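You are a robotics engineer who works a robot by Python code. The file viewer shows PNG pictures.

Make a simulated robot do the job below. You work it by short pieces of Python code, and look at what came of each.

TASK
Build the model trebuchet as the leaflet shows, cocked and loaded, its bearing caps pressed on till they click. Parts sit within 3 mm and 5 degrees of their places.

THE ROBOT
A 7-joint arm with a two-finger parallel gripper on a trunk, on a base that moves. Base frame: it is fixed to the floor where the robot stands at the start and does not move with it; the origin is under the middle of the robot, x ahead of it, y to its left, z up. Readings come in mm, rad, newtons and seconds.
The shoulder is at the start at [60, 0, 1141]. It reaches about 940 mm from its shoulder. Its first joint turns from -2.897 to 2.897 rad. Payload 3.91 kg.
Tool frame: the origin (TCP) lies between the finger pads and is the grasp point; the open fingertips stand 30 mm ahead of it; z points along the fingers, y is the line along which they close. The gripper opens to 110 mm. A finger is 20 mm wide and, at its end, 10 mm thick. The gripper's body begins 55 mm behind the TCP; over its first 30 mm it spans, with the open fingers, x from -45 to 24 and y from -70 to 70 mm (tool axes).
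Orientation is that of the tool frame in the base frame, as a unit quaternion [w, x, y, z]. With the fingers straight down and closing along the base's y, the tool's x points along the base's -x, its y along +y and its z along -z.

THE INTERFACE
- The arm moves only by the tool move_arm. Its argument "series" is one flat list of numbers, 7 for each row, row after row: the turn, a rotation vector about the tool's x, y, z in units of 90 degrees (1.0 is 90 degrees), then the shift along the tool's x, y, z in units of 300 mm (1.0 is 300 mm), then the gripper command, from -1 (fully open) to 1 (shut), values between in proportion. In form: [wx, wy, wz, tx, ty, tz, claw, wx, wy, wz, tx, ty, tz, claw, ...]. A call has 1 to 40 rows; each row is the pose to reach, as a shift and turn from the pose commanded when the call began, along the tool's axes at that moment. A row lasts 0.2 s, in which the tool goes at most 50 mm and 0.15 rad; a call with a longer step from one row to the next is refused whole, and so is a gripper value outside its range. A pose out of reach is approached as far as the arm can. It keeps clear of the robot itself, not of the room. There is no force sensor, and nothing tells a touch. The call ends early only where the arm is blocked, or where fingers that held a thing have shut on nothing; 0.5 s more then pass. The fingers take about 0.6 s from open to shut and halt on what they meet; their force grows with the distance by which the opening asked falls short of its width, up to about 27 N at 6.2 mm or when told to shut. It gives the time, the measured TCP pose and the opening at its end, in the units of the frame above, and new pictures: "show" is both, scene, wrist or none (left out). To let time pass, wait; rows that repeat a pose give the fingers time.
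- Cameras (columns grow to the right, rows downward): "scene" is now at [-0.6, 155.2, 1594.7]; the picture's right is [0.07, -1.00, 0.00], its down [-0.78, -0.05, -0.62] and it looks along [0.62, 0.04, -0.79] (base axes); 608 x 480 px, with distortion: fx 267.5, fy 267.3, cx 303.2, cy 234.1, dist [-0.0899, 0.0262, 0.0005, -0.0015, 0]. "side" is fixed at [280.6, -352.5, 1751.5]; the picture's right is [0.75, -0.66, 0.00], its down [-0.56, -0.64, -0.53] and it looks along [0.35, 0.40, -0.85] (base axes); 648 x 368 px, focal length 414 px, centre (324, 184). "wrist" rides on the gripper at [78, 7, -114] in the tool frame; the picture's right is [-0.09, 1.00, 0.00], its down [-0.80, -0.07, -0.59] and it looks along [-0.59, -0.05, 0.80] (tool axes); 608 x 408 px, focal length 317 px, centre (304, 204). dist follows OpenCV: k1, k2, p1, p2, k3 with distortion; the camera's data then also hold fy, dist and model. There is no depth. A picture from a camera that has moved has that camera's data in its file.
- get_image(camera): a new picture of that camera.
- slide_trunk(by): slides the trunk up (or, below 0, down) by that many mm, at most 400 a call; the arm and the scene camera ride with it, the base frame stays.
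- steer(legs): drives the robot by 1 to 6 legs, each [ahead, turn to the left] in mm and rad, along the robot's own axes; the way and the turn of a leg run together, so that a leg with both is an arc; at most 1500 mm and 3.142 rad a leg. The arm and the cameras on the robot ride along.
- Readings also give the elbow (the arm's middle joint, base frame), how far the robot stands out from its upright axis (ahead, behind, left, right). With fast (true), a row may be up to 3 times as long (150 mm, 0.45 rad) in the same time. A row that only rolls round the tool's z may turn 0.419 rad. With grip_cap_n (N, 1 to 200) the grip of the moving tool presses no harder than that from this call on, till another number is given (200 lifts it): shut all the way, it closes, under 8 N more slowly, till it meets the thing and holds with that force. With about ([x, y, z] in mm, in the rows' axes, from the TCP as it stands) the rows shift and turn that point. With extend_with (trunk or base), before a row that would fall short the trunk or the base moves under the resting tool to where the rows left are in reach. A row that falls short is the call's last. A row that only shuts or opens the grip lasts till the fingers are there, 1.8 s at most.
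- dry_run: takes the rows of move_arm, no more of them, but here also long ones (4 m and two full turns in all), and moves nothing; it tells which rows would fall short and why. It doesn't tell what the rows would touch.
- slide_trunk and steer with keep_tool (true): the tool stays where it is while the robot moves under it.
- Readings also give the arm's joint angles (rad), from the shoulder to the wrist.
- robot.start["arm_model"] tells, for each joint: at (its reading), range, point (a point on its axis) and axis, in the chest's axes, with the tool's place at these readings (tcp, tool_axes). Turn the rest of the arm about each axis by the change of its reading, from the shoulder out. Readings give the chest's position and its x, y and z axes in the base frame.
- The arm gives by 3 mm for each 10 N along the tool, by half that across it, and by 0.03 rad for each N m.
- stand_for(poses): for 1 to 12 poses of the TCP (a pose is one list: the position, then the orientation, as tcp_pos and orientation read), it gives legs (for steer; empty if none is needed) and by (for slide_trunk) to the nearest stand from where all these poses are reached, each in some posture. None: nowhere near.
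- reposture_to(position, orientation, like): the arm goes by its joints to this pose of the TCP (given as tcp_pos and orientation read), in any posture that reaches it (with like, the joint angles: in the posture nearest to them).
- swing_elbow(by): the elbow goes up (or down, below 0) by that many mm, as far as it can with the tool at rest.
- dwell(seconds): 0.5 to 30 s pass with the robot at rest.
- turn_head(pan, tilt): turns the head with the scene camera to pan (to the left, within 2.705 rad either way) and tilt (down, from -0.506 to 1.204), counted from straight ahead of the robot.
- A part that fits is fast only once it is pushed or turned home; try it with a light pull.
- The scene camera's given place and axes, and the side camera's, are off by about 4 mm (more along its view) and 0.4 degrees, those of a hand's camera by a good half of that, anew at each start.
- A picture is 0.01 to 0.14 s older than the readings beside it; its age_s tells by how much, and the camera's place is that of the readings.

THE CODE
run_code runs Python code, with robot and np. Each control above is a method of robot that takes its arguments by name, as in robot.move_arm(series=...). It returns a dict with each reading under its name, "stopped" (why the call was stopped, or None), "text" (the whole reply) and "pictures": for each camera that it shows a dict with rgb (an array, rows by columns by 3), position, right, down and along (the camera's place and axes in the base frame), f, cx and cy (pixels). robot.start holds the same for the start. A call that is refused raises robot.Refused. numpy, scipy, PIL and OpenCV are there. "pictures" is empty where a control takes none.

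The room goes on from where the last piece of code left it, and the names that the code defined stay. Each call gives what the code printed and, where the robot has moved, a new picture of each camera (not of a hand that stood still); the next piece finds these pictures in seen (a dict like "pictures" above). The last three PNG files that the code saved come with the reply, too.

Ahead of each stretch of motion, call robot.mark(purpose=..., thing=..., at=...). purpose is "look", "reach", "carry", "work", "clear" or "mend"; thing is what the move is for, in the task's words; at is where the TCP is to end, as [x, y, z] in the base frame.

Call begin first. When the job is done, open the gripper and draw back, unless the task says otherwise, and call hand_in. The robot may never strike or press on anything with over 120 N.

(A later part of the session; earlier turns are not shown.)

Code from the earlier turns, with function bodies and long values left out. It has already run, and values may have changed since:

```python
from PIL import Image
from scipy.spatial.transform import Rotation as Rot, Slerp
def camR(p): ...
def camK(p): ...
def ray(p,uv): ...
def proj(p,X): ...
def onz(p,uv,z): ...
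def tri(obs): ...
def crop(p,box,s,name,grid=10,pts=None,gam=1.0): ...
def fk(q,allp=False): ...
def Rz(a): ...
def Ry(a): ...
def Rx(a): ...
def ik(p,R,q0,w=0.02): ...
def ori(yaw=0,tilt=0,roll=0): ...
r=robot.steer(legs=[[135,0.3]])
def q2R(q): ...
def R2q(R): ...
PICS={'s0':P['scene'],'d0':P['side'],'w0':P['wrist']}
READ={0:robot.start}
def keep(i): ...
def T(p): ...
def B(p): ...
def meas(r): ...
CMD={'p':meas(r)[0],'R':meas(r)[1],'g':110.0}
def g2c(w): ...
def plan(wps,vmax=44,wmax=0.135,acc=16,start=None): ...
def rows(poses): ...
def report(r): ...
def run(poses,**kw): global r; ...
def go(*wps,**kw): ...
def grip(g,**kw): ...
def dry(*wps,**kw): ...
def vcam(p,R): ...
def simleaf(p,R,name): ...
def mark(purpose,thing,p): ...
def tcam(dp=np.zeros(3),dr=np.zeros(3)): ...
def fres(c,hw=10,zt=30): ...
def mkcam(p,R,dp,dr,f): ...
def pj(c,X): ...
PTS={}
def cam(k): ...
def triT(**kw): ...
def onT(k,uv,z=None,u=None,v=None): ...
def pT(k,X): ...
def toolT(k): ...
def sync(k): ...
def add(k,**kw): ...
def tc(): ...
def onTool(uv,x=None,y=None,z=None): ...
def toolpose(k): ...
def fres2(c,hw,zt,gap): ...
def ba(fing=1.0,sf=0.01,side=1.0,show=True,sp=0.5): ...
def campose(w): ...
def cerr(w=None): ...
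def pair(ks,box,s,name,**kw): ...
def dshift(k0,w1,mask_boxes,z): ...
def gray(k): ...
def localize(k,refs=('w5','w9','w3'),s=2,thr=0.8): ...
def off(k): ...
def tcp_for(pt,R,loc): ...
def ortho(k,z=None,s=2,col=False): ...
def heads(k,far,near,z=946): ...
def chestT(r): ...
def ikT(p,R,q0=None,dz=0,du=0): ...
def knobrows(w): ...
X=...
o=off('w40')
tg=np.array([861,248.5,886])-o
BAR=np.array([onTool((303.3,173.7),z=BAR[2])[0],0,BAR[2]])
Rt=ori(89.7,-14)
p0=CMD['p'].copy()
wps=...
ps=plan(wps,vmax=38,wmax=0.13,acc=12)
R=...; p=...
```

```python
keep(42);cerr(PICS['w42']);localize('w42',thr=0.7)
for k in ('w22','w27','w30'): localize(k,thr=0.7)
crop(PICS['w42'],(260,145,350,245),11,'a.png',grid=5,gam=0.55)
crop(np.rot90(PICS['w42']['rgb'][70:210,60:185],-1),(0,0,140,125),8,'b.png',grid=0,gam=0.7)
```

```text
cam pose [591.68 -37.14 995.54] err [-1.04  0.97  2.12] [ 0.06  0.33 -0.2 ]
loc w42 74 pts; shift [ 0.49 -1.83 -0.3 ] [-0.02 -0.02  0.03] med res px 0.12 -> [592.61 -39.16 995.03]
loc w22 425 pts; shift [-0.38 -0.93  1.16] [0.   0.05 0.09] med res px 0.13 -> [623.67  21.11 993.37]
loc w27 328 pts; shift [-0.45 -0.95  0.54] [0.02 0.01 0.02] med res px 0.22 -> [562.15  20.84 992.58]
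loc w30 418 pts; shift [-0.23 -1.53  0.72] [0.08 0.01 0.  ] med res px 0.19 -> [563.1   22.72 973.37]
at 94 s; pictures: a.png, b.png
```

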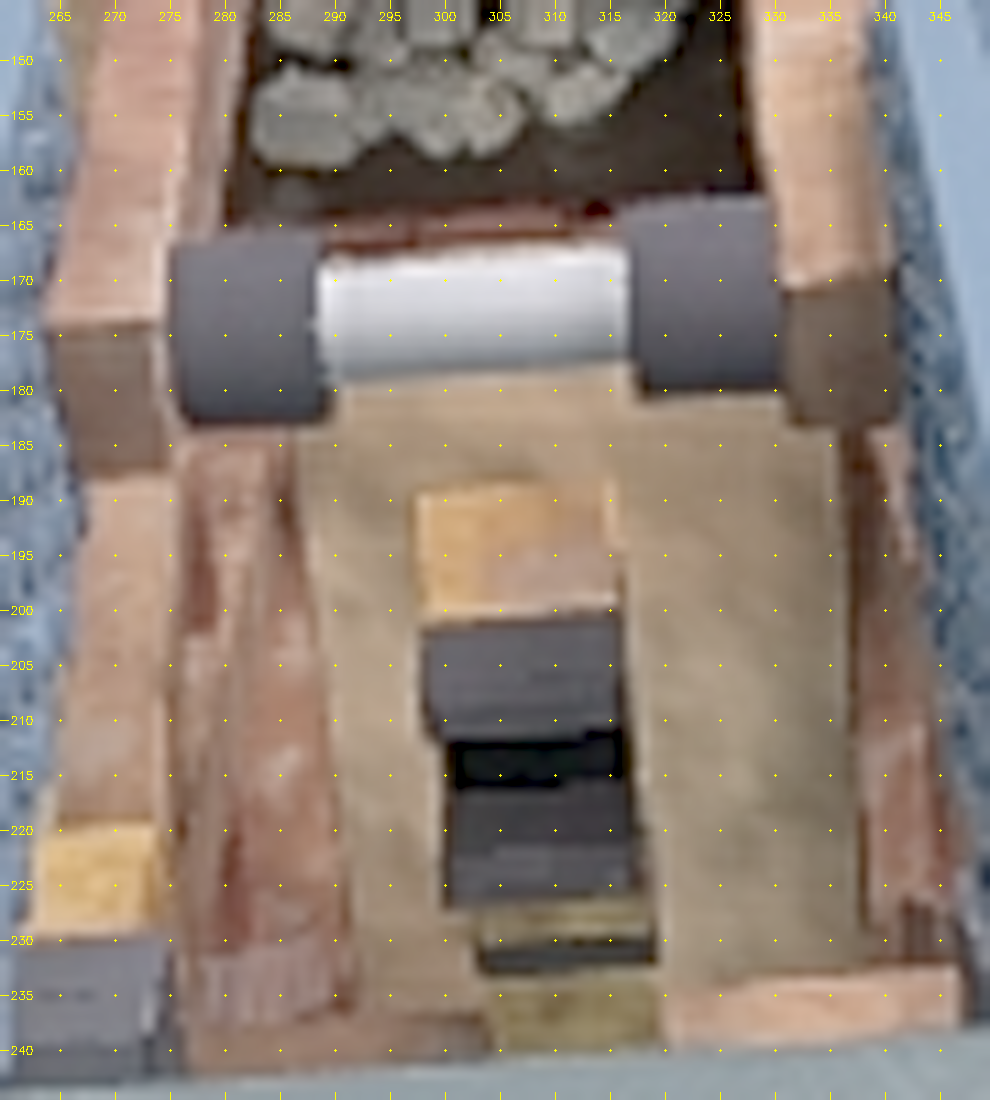

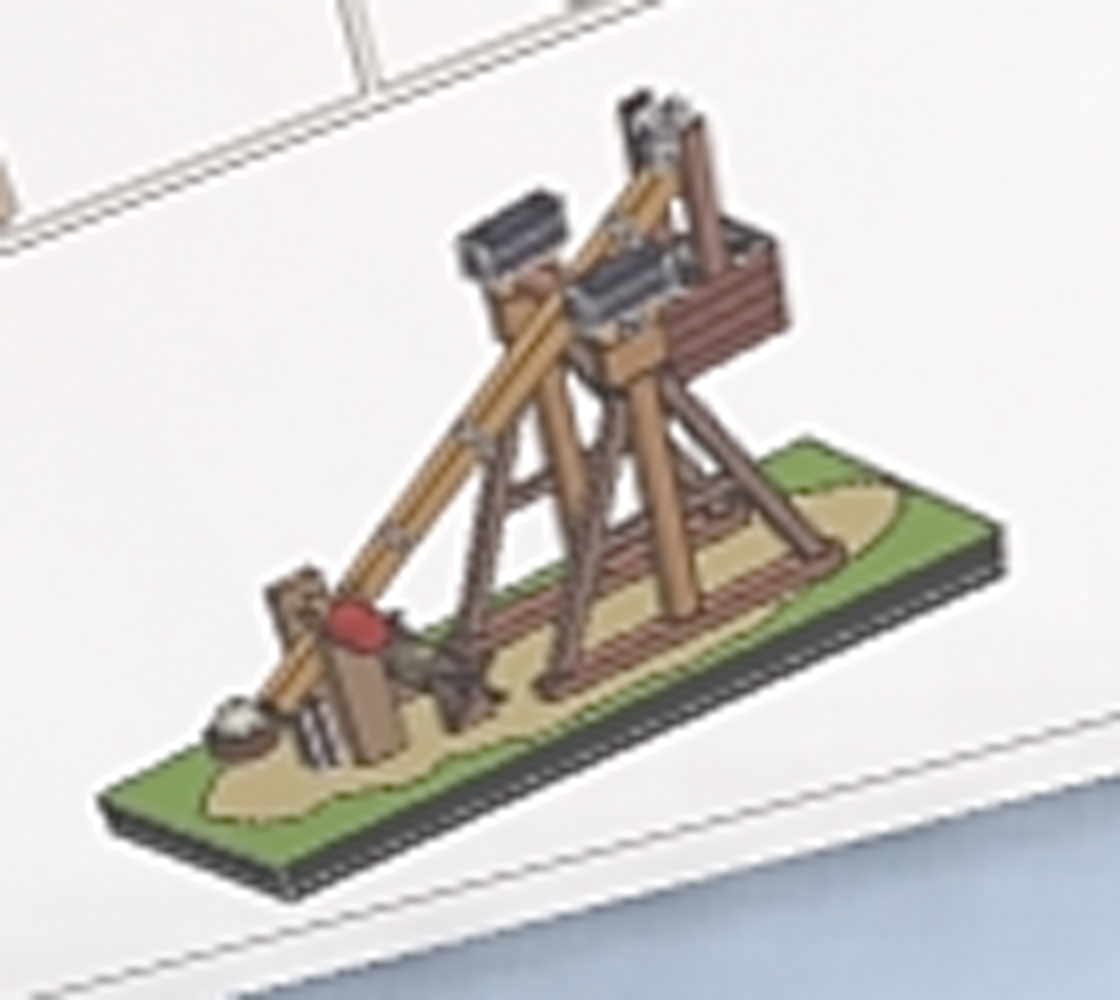

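```python
p,R=toolT('w42')
print('bar tri',triT(w40=(300.2,143.4),w41=(303.3,173.4)))
b=onTool((303,173),z=13.9);print(b,'bar',p+R@b,np.degrees(Rot.from_matrix(R@CMD['R'].T).as_rotvec()))
print('prong tops',triT(w30=(228.8,123.2),w22=(379,94.8),w42=(317.8,226)),triT(w30=(204.7,125.3),w22=(357.5,97.3),w42=(299.8,227.2)),triT(w30=(222.3,99.3),w22=(380.7,72.5),w42=(316.5,211)),triT(w30=(197.5,101.3),w22=(358.5,74.5),w42=(298.3,212)))
for z in (971,973): print(z,[onT('w42',uv,z) for uv in [(307.4,211.5),(308.5,221.3),(308.8,226.6)]],onT('w42',(308.5,215.7),z-6.7))
```

```text
bar tri (array([858.32, 247.76, 875.58]), [[-2.2, -0.4], [2.8, 0.3]])
[ 0.96  0.34 13.9 ] bar [592.17 -43.44 981.77] [ 0.02  0.26 -0.16]
prong tops (array([587.89, -10.19, 971.51]), [[0.2, -0.2], [0.3, 0.2], [-0.3, -0.0]]) (array([597.23, -10.3 , 971.79]), [[-0.1, -0.0], [-0.3, -0.3], [0.3, 0.2]]) (array([587.83, -19.53, 972.54]), [[0.2, 0.2], [0.3, 0.0], [-0.4, -0.1]]) (array([596.99, -19.74, 972.64]), [[-0.2, 0.1], [-0.3, -0.2], [0.3, 0.0]])
971 [array([592.48, -18.9 , 971.  ]), array([592.43, -13.14, 971.  ]), array([592.56,  -9.98, 971.  ])] [592.43 -13.33 964.3 ]
973 [array([592.38, -19.79, 973.  ]), array([592.33, -14.11, 973.  ]), array([592.46, -10.99, 973.  ])] [592.34 -14.26 966.3 ]
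at 94 s; pictures: none, as the robot has not moved
```

```python
BAR=np.array([0.95,0.3,13.9]);b0=CMD['p']+CMD['R']@BAR
R1=ori(89.85,-8)
go(dict(p=tcp_for(b0+[0.25,26.6,-3.5],R1,BAR),R=R1,v=12),show='wrist');cerr()
PICS['w43']=r['pictures']['wrist'];READ[43]=r;p,R=localize('w43',thr=0.7);print('bar',p+R@BAR)
crop(PICS['w43'],(260,130,350,215),12,'a.png',grid=5,gam=0.55)
```

```text
t 95.5 stop None | p [592.65 -11.77 990.7 ] err [-0.3   1.14  0.41] rot err deg [-0.03  0.2   0.12] | w 35.4 q [ 0.02  0.41 -0.12  2.19 -0.17  0.56 -1.41] chest z 1141.4
  cam pose [593.84 -11.63 991.03] err [0.89 1.28 0.74] [0.22 0.18 0.04]
loc w43 286 pts; shift [-0.42 -1.28  0.46] [0.02 0.03 0.06] med res px 0.15 -> [593.18 -12.94 991.42]
bar [592.83 -15.77 977.78]
at 95 s; pictures: scene, wrist, side, a.png
```

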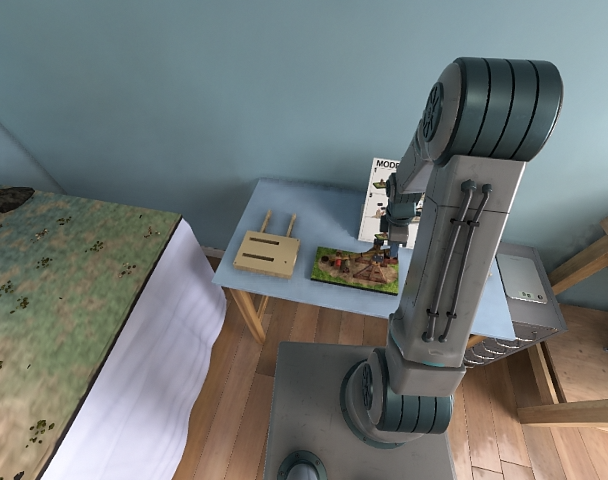

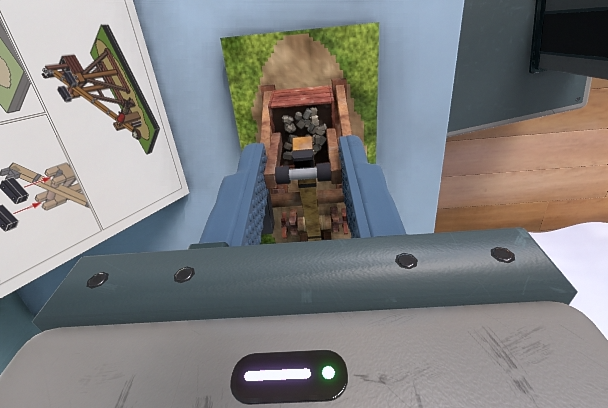

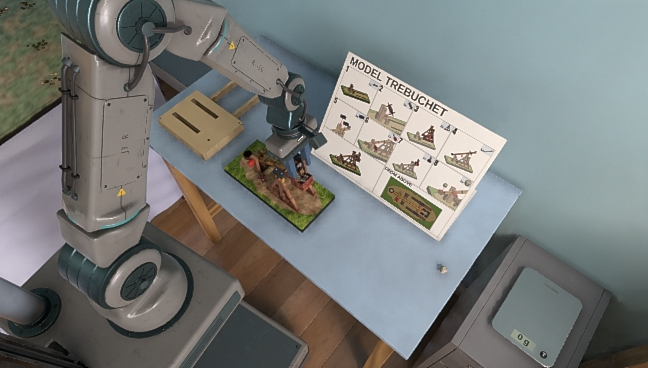

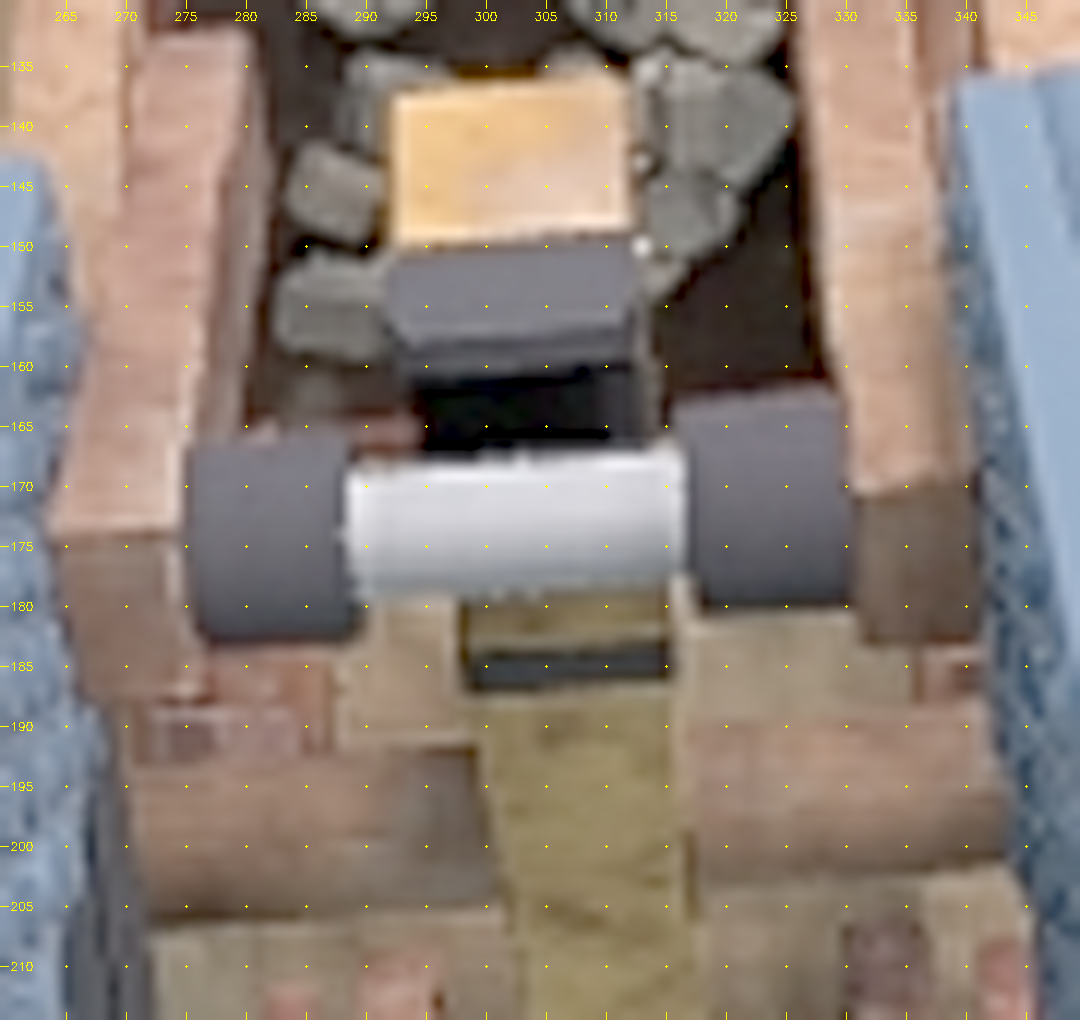

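```python
f=onT('w43',(303,160.2),972.4);print(f)
bt=p+R@BAR;dv=(f[1]+3.0)-bt[1];du=f[0]-bt[0];print(du,dv);assert abs(dv)<2 and abs(du)<1.5
b0=CMD['p']+CMD['R']@BAR
R1=ori(89.85,-6);R2=ori(89.85,0)
go(dict(p=tcp_for(b0+[du,dv,-2.5],R1,BAR),R=R1,v=8,r=3),dict(p=tcp_for(b0+[du,dv-0.6,-10.5],R2,BAR),R=R2,v=9),show='wrist');cerr()
PICS['w44']=r['pictures']['wrist'];READ[44]=r;p,R=localize('w44',thr=0.7);print('bar',p+R@BAR)
crop(PICS['w44'],(260,130,350,215),12,'a.png',grid=5,gam=0.55)
```

```text
[592.45 -20.03 972.4 ]
-0.38269779337895216 -1.2598974072917635
t 97.1 stop None | p [592.95 -17.08 981.9 ] err [ 0.38 -0.38  1.84] rot err deg [-0.06  0.25  0.2 ] | w 35.4 q [ 0.21  0.43  0.01  2.19 -0.01  0.53 -1.62] chest z 1141.4
  cam pose [593.08 -15.78 982.88] err [0.52 0.92 2.82] [0.01 0.31 0.16]
loc w44 339 pts; shift [-0.55 -1.78 -0.31] [ 0.06  0.04 -0.01] med res px 0.21 -> [592.51 -17.82 982.37]
bar [592.13 -18.76 968.47]
at 97 s; pictures: scene, wrist, side, a.png
```

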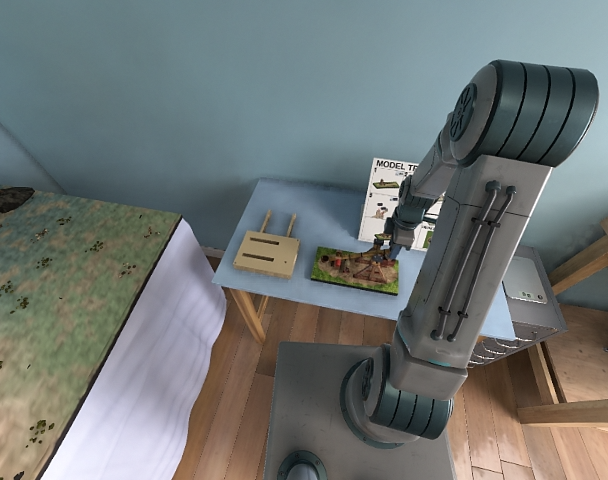

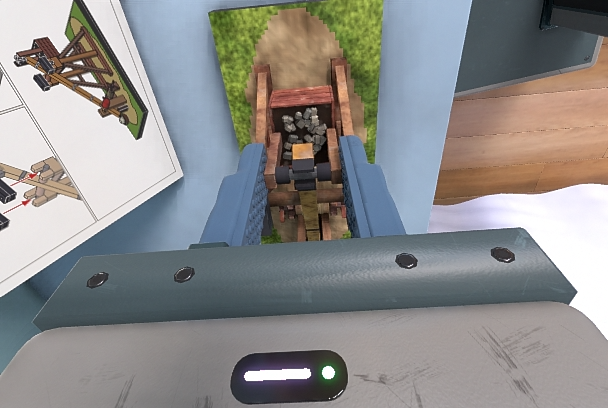

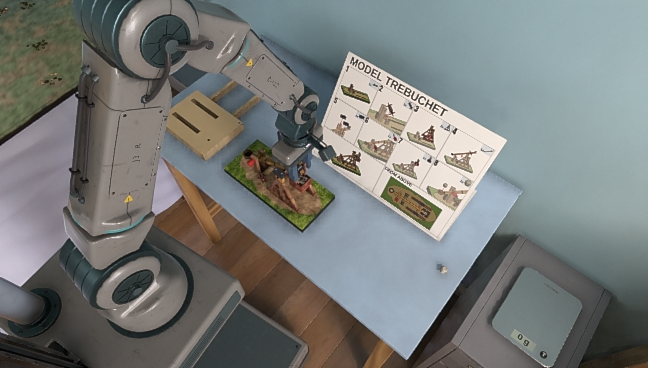

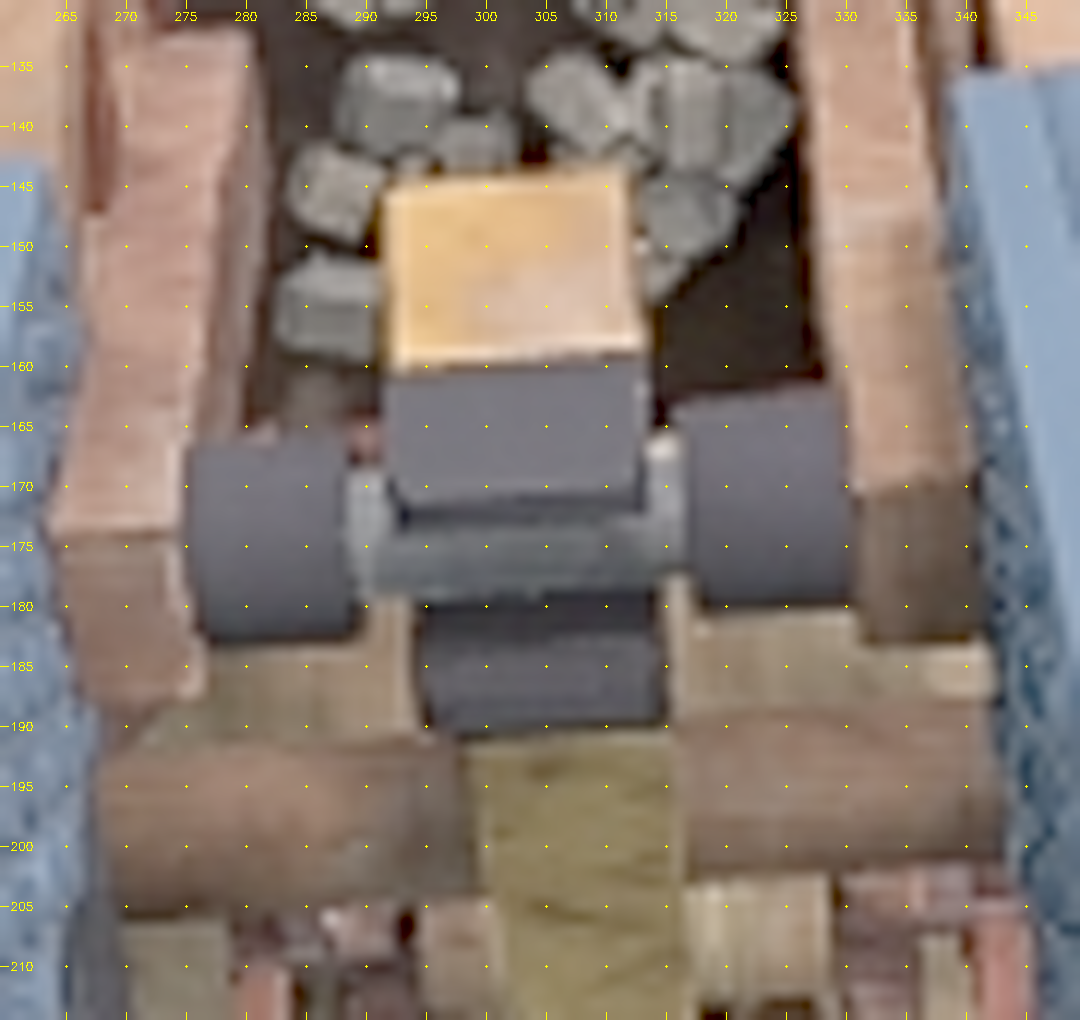

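```python
mark('clear','the counterweight',CMD['p']+[0,0,50])
grip(52,show='both')
PICS['w45']=r['pictures']['wrist'];READ[45]=r;p,R=localize('w45',thr=0.7)
pair(['w44','w45'],(255,75,355,215),7,'a.png',grid=10,gam=0.6)
crop(PICS['w1'],(15,118,47,150),18,'/tmp/1.bmp',grid=5);crop(PICS['d40'],(427,253,459,285),18,'/tmp/2.bmp',grid=5);crop(PICS['s40'],(471,257,503,289),18,'/tmp/3.bmp',grid=5)
Image.fromarray(np.hstack([np.array(Image.open(f'/tmp/{i}.bmp')) for i in (1,2,3)])).save('b.png')
crop(PICS['w34'],(0,0,45,30),16,'c.png',grid=5)
print(triT(w1=(31,134),d1=(443,269.5),s6=(487.7,273.5)))
```

```text
t 97.8 stop None | p [593.19 -16.81 981.8 ] err [ 0.63 -0.11  1.74] rot err deg [-0.06  0.25  0.2 ] | w 52.1 q [ 0.21  0.43  0.01  2.19 -0.01  0.53 -1.62] chest z 1141.4
loc w45 342 pts; shift [-0.51 -1.73 -0.43] [ 0.09  0.06 -0.01] med res px 0.18 -> [592.78 -17.56 982.2 ]
(array([ 668.65, -392.45,  807.78]), [[1.3, -0.6], [0.1, -0.6], [0.6, 0.2]])
at 98 s; pictures: scene, wrist, side, a.png, b.png, c.png
```

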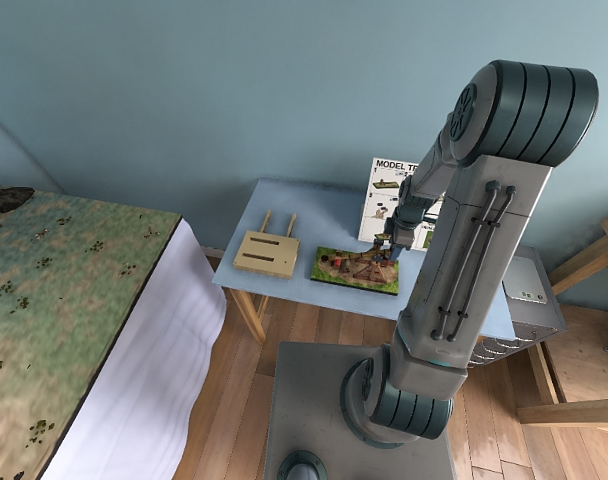

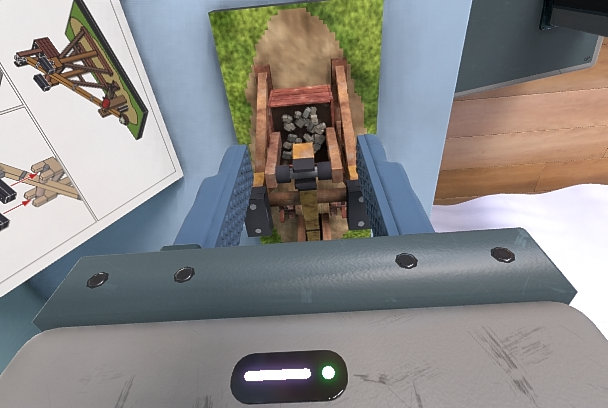

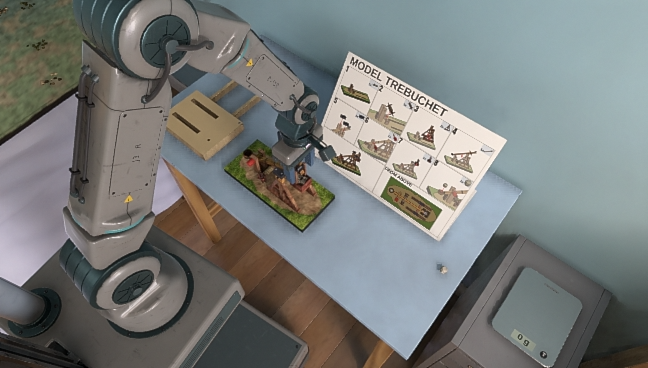

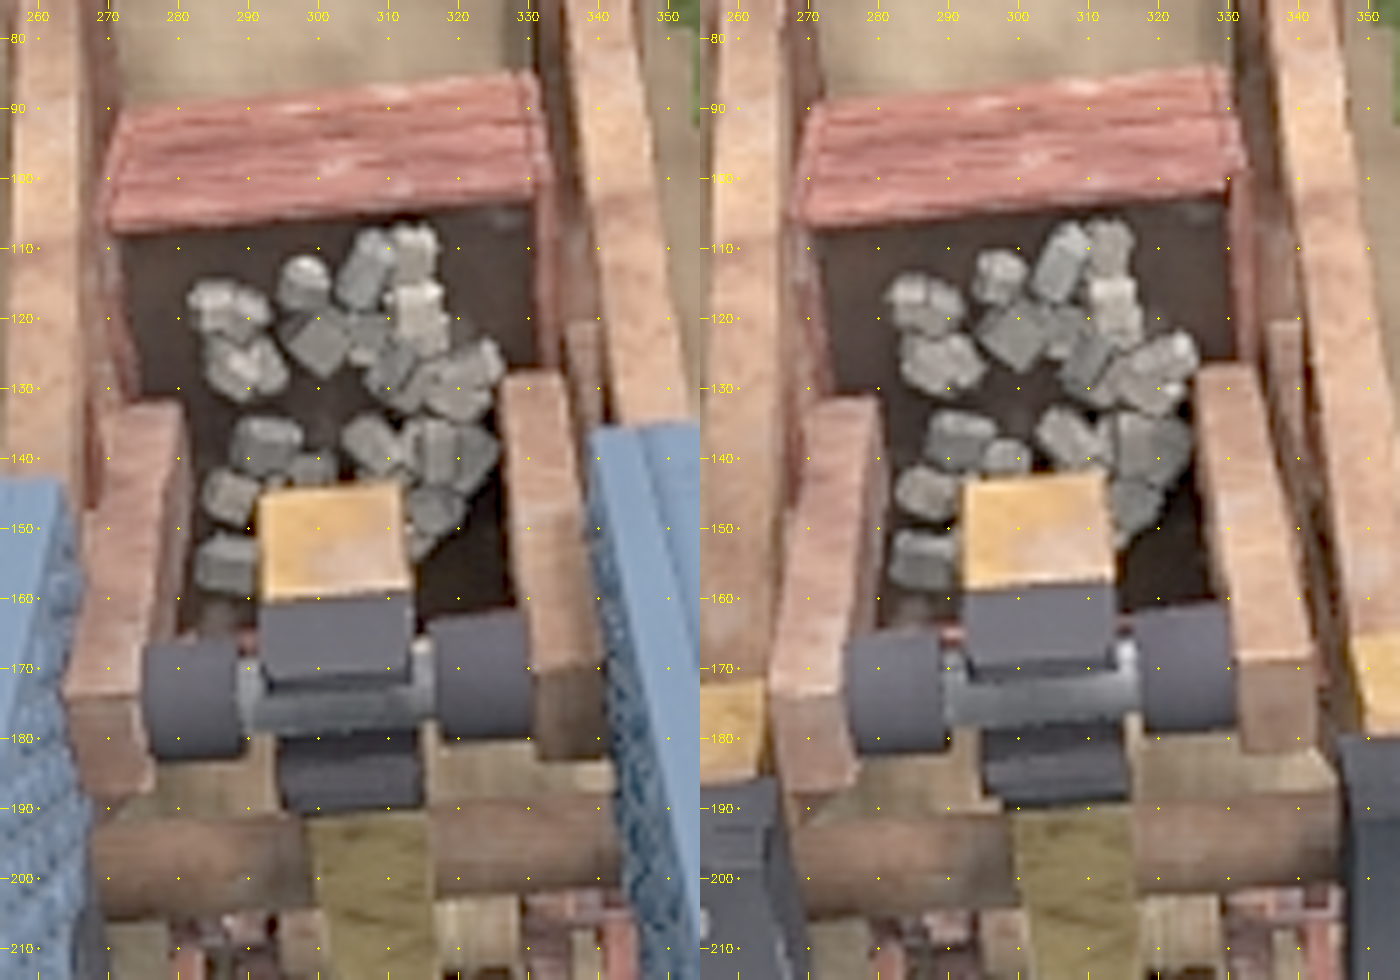

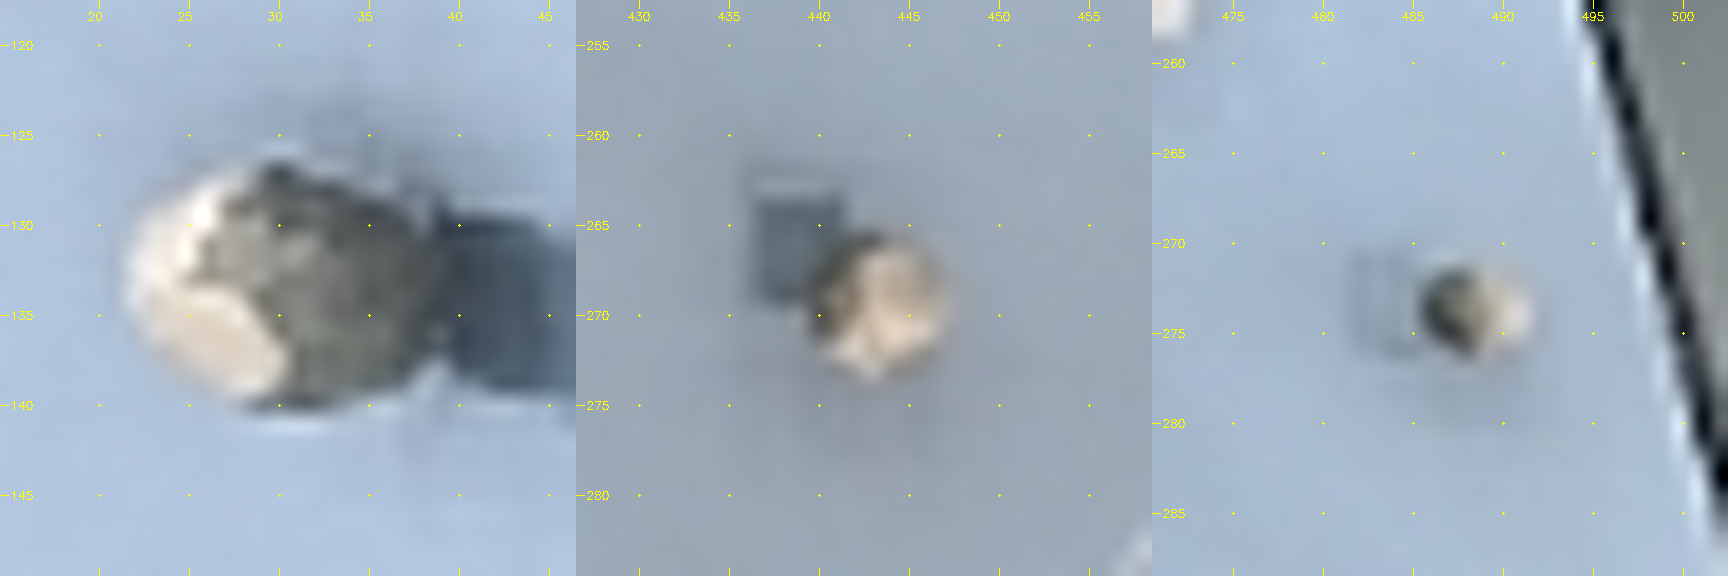

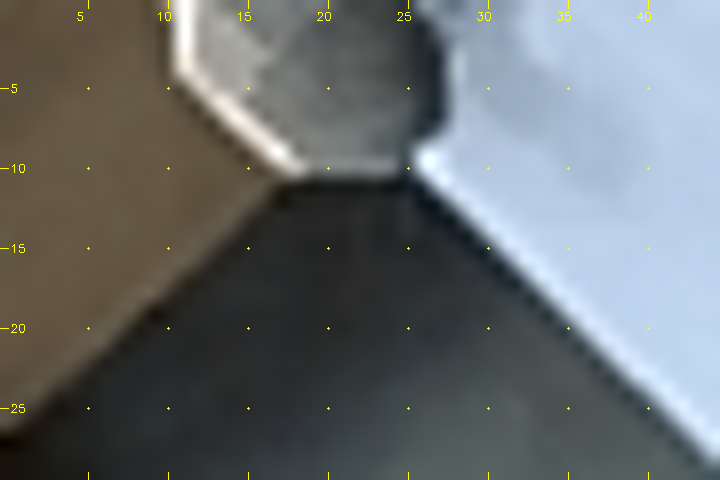

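```python
keep(45)
p0=CMD['p'].copy()
wps=[dict(p=p0+[0,0,25],v=20),dict(p=(p0[0],p0[1],1045),r=(25,50)),dict(p=(662,-385,975),R=ori(90),g=40,r=(110,60)),dict(p=(668.6,-393.5,878),v=30)]
for p,R,g in plan(wps): print(p,round(g))
dry(*wps)
mark('reach','the stone',(668.6,-392.4,837))
go(*wps)
```

```text
[592.57 -16.7  991.77] 52
[ 592.57  -16.7  1012.31] 52
[ 595.32  -31.29 1037.15] 52
[ 603.23  -73.23 1034.26] 50
[ 611.12 -115.13 1026.29] 49
[ 619.02 -157.03 1018.33] 47
[ 626.92 -198.93 1010.36] 46
[ 634.82 -240.83 1002.4 ] 45
[ 642.72 -282.71  994.41] 43
[ 650.34 -322.27  983.82] 42
[ 657.29 -356.39  967.43] 41
[ 662.92 -380.87  943.4 ] 40
[ 666.14 -390.33  914.14] 40
[ 667.87 -392.57  888.67] 40
[ 668.6 -393.5  878. ] 40
15 rows
every row is in reach
t 101.3 stop None | p [ 666.74 -393.29  876.8 ] err [-1.86  0.21 -1.2 ] rot err deg [0.09 0.07 0.21] | w 38.9 q [ 0.82  1.03 -0.04  1.32  0.05  0.79 -2.31] chest z 1142.6
at 101 s; pictures: scene, wrist, side
```

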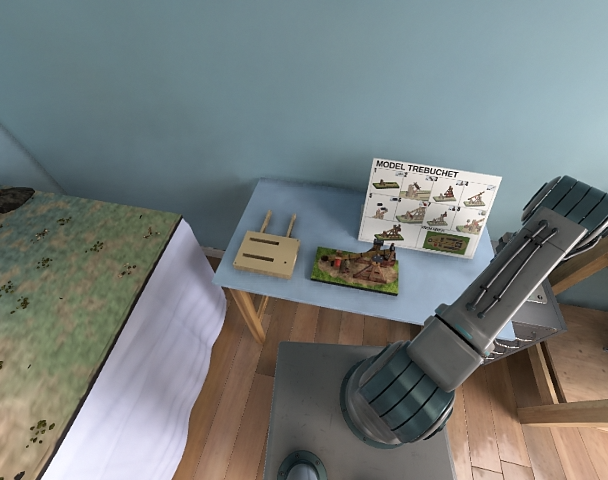

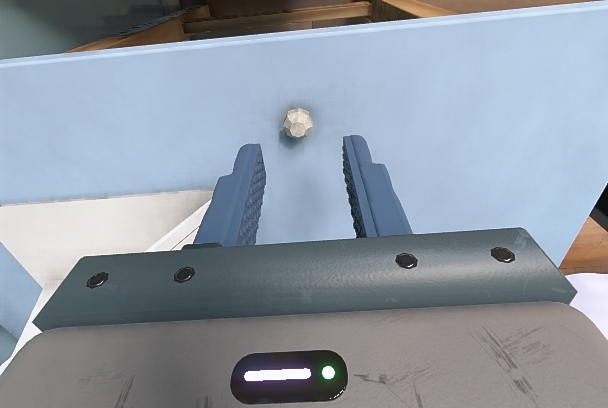

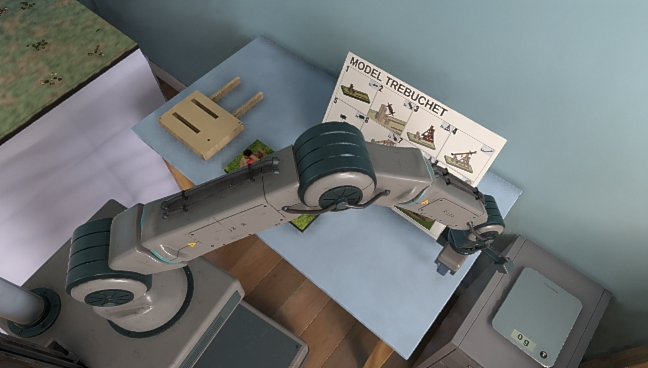

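```python
keep(46);cerr(PICS['w46'])
crop(PICS['w46'],(275,100,322,146),20,'a.png',grid=5,gam=1.4)
crop(PICS['w39'],(365,148,437,212),14,'b.png',grid=5,gam=0.5)
im=PICS['w2']['rgb'][::-1,::-1]
crop(im,(525,275,565,310),20,'c.png',grid=5)
print([onT('w13',uv,PTS['cup'][2]) for uv in [(86.5,195.5),(90,195.5),(113.5,195),(117,195)]])
```

```text
cam pose [ 667.38 -392.87  878.49] err [-1.22  0.63  0.49] [0.09 0.11 0.12]
[array([757.15, 466.28, 835.78]), array([754.18, 466.55, 835.78]), array([734.  , 467.91, 835.78]), array([731.04, 468.19, 835.78])]
at 101 s; pictures: a.png, b.png, c.png
```

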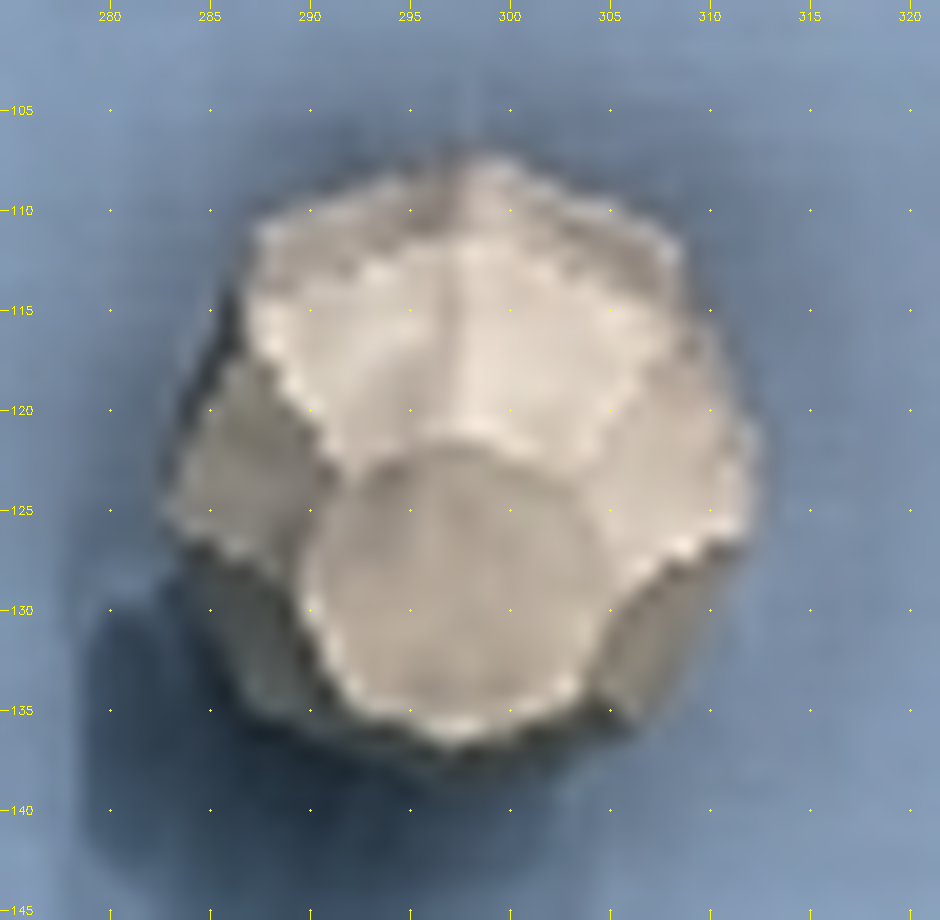

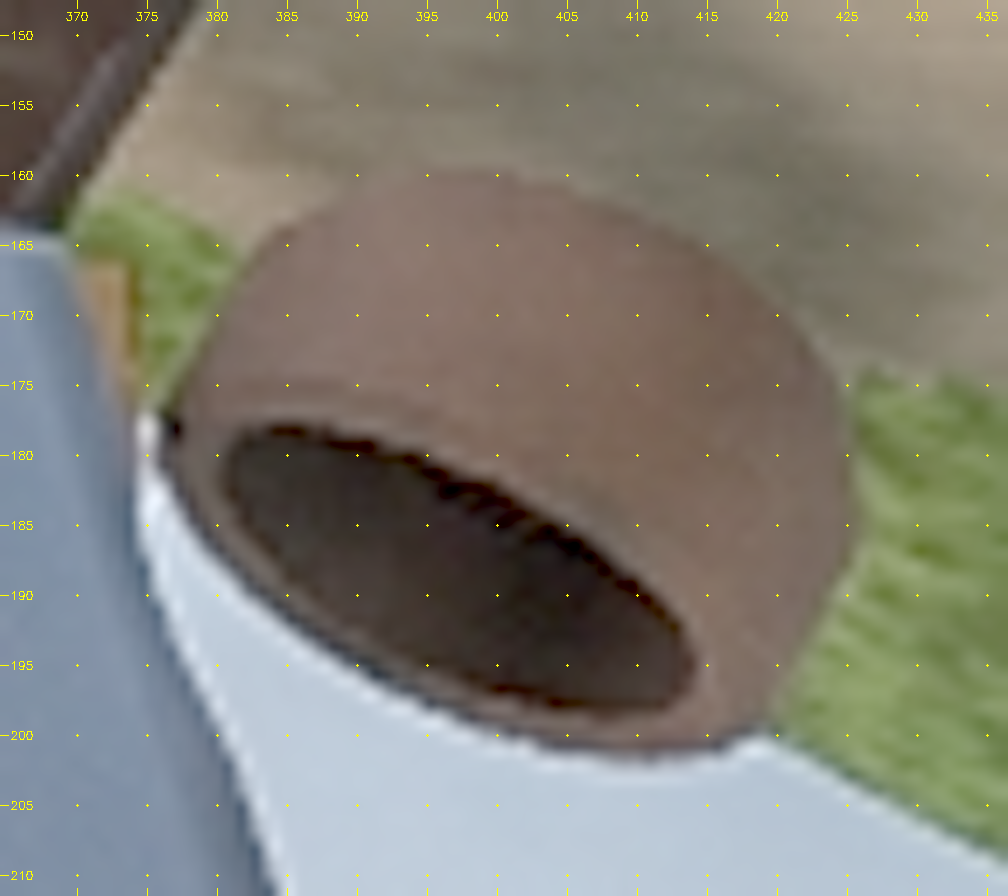

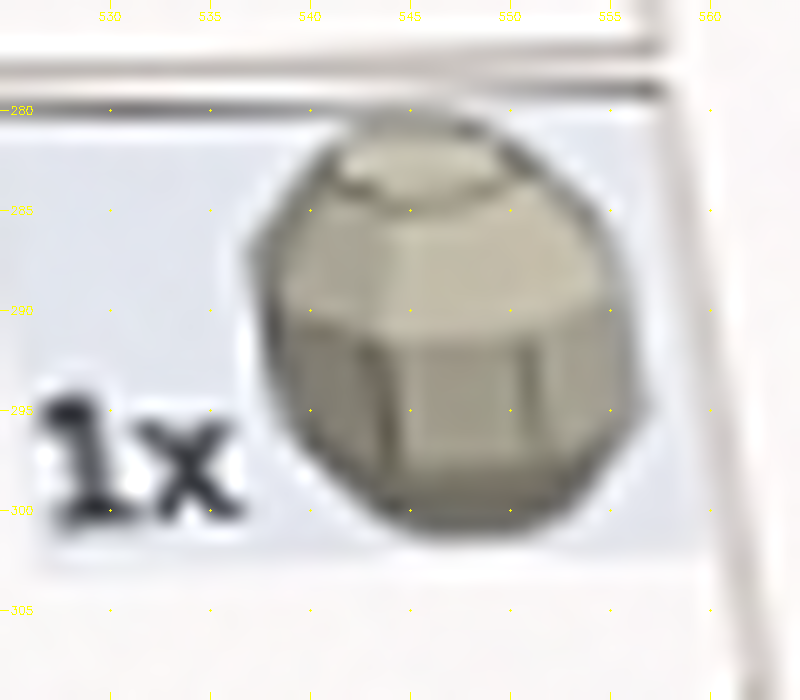

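```python
print(triT(w46=(297.4,129.1),w1=(26.3,136.3)),triT(w46=(297.5,122.7),w1=(30.5,133.6),d1=(443.3,269.4)))
for z in (819,821): print(onT('w46',(297.4,129.1),z))
X=np.array([onT('w46',uv,814.5) for uv in [(282.6,125.3),(312.4,126)]]);print(X,X.mean(0),np.degrees(np.arctan2((X[0]-X[1])[1],(X[0]-X[1])[0])))
X=np.array([onT('w46',uv,820) for uv in [(297.7,121.3),(297.2,136.7)]]);print(X,np.degrees(np.arctan2((X[1]-X[0])[1],(X[1]-X[0])[0])),off('w46'))
localize('w39',thr=0.6)
print('cup',triT(w39=(397.4,188.2),w31=(125,108),w34=(383.5,214.3)),onT('w39',(397.4,188.2),u=593.2),onT('w39',(374.5,181.5),u=593.2))
```

```text
(array([ 669.69, -395.03,  815.87]), [[0.6, -0.3], [0.2, 0.3]]) (array([ 669.28, -394.59,  807.  ]), [[1.5, 0.8], [0.8, -0.1], [0.6, 0.0]])
[ 669.91 -396.22  819.  ]
[ 669.79 -397.08  821.  ]
[[ 678.58 -397.42  814.5 ]
 [ 661.19 -395.41  814.5 ]] [ 669.88 -396.41  814.5 ] -6.597924836043454
[[ 669.21 -401.28  820.  ]
 [ 670.44 -391.99  820.  ]] 82.4283307502658 [-1.34  0.55  0.16]
loc w39 317 pts; shift [ 0.35 -1.6   0.43] [-0.04 -0.15  0.09] med res px 0.12 -> [550.16 141.37 889.63]
cup (array([592.64, 175.21, 849.1 ]), [[0.1, 0.0], [-0.2, -0.1], [0.0, -0.1]]) [593.2  175.13 848.88] [593.2  162.19 851.73]
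at 101 s; pictures: none, as the robot has not moved
```

```python
o=off('w46');tg=np.array([669.9,-395.8,838.3])-o
go(dict(p=tg+[0,0,20],R=ori(83),r=8,v=22),dict(p=tg,v=14,g=34),show='wrist');cerr()
PICS['w47']=r['pictures']['wrist'];READ[47]=r
grip(0,grip_cap_n=12,show='wrist');cerr()
PICS['w48']=r['pictures']['wrist'];READ[48]=r
pair(['w47','w48'],(265,125,340,185),9,'a.png',grid=5,gam=0.8)
```

```text
t 102.6 stop None | p [ 671.54 -396.25  842.1 ] err [0.3  0.1  3.96] rot err deg [0.11 0.23 0.24] | w 33.3 q [ 0.81  1.12 -0.06  1.27  0.08  0.76 -2.21] chest z 1142.6
  cam pose [ 670.11 -396.76  841.57] err [-1.13 -0.41  3.42] [0.23 0.19 0.28]
t 104.0 stop None | p [ 671.07 -396.08  842.3 ] err [-0.18  0.27  4.16] rot err deg [0.11 0.23 0.24] | w 16.5 q [ 0.81  1.11 -0.06  1.27  0.08  0.76 -2.21] chest z 1142.6
  cam pose [ 669.58 -396.64  841.79] err [-1.66 -0.29  3.65] [0.26 0.2  0.28]
at 104 s; pictures: scene, wrist, side, a.png
```

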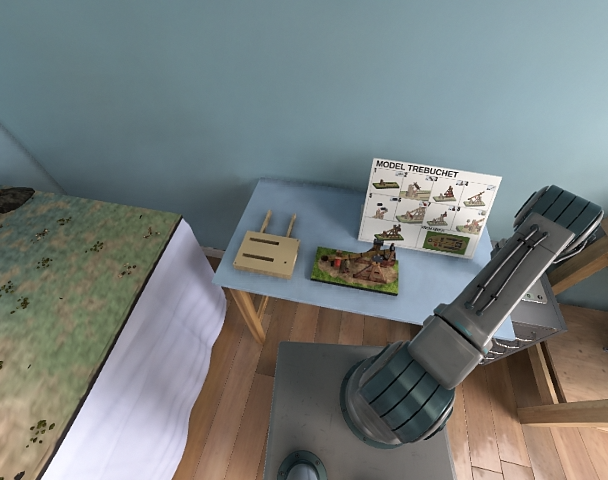

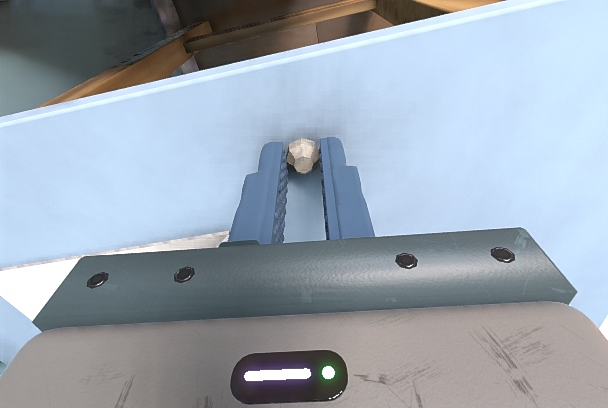

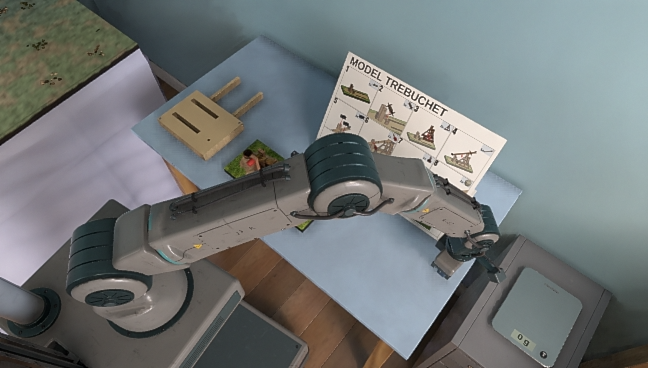

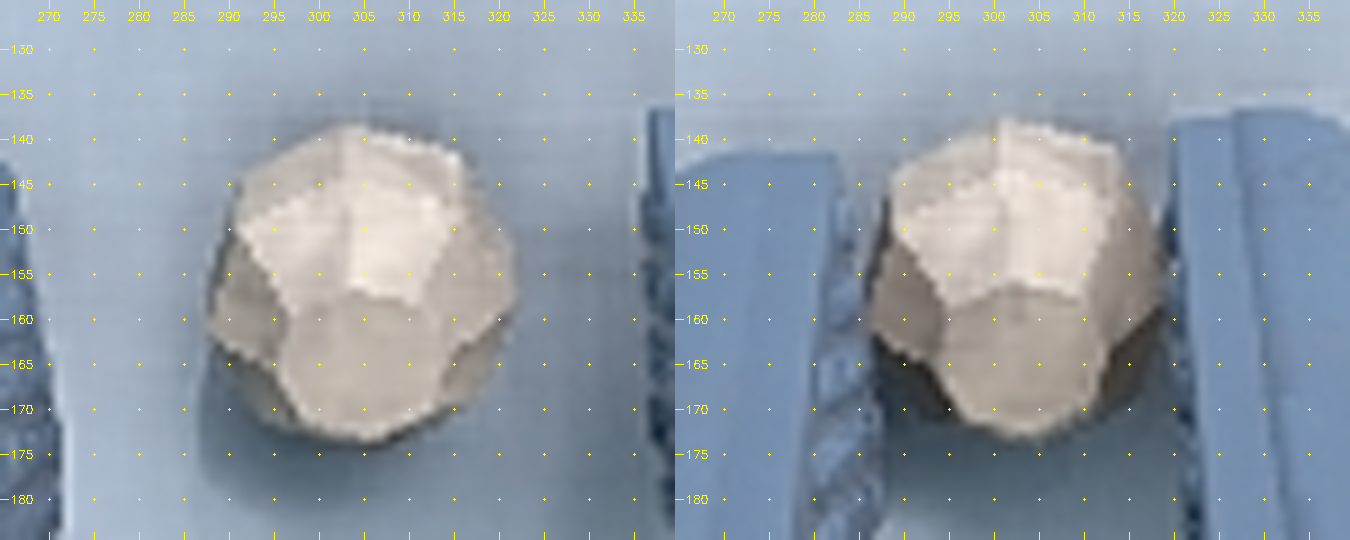

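```python
print('top far edge from w34',onT('w34',(13.7,7.7),v=-399.5),onT('w34',(19.3,2.2),v=-395.5))
print(triT(w46=(297.4,129.1),w1=(26.3,136.3),w47=(304.7,165.1)),triT(w46=(297.4,129.1),w47=(304.7,165.1)))
print(triT(w46=(297.5,125.6),w47=(304.7,160.3)),triT(w46=(297.5,122.7),w47=(304.6,156.2),w34=(19.3,2.2),w1=(30.5,133.6)))
for z in (22,24,26):
    t=onTool((302.7,164.6),z=z);print(z,t,'band top',onTool((302.6,159.9),x=t[0]),'front edge',onTool((301.3,143.3),x=t[0]+8.75),onTool((301.2,137.4),x=t[0]+8.75))
print(toolT('w48')[0],toolT('w47')[0],toolT('w46')[0])
```

```text
top far edge from w34 [ 669.71 -399.5   817.37] [ 667.3  -395.5   807.21]
(array([ 669.63, -394.96,  815.97]), [[0.8, -0.1], [0.2, 0.3], [-0.2, -0.2]]) (array([ 669.92, -394.35,  814.92]), [[0.4, 0.1], [-0.5, -0.1]])
(array([ 669.86, -394.65,  810.5 ]), [[0.4, 0.2], [-0.5, -0.1]]) (array([ 669.15, -395.59,  807.33]), [[1.5, -0.6], [0.5, -0.8], [1.1, 1.2], [-0.2, -0.1]])
22 [ 0.84  0.17 22.  ] band top [ 0.84  0.11 26.72] front edge [ 9.59  0.31 27.35] [ 9.59  0.22 34.02]
24 [-0.29  0.06 24.  ] band top [-0.29 -0.   28.79] front edge [ 8.46  0.18 29.69] [ 8.46  0.09 36.47]
26 [-1.42 -0.05 26.  ] band top [-1.42 -0.11 30.86] front edge [ 7.33  0.06 32.04] [ 7.33 -0.03 38.93]
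[ 669.88 -396.53  841.89] [ 670.4  -396.66  841.67] [ 667.26 -392.95  878.16]
at 104 s; pictures: none, as the robot has not moved
```

```python
p0=CMD['p'].copy()
mark('mend','the stone',p0+[0,0,-4])
grip(24)
go(dict(p=p0+[0,1,-3],v=6),show='wrist');cerr()
PICS['w49']=r['pictures']['wrist'];READ[49]=r
z=toolT('w49')[0][2];print(z)
if 835.5<z<839.6:
    grip(0,show='wrist');cerr()
pair(['w48',r['pictures']['wrist']],(265,125,340,185),9,'a.png',grid=5,gam=0.8)
```

```text
t 104.6 stop None | p [ 671.16 -396.09  842.1 ] err [-0.08  0.26  3.96] rot err deg [0.11 0.23 0.24] | w 23.6 q [ 0.81  1.12 -0.06  1.27  0.08  0.76 -2.21] chest z 1142.6
t 105.2 stop None | p [ 671.09 -395.27  837.1 ] err [-0.16  0.08  1.96] rot err deg [0.2  0.3  0.24] | w 23.6 q [ 0.81  1.12 -0.06  1.27  0.08  0.76 -2.2 ] chest z 1142.6
  cam pose [ 671.53 -395.25  838.07] err [0.28 0.1  2.92] [0.4  0.28 0.27]
837.8725069647633
t 106.1 stop None | p [ 669.81 -394.37  837.9 ] err [-1.44  0.98  2.76] rot err deg [-0.23  0.11  0.24] | w 16.5 q [ 0.81  1.12 -0.06  1.28  0.08  0.75 -2.2 ] chest z 1142.6
  cam pose [ 670.93 -394.15  838.47] err [-0.32  1.2   3.33] [-0.09  0.05  0.17]
at 106 s; pictures: scene, wrist, side, a.png
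```

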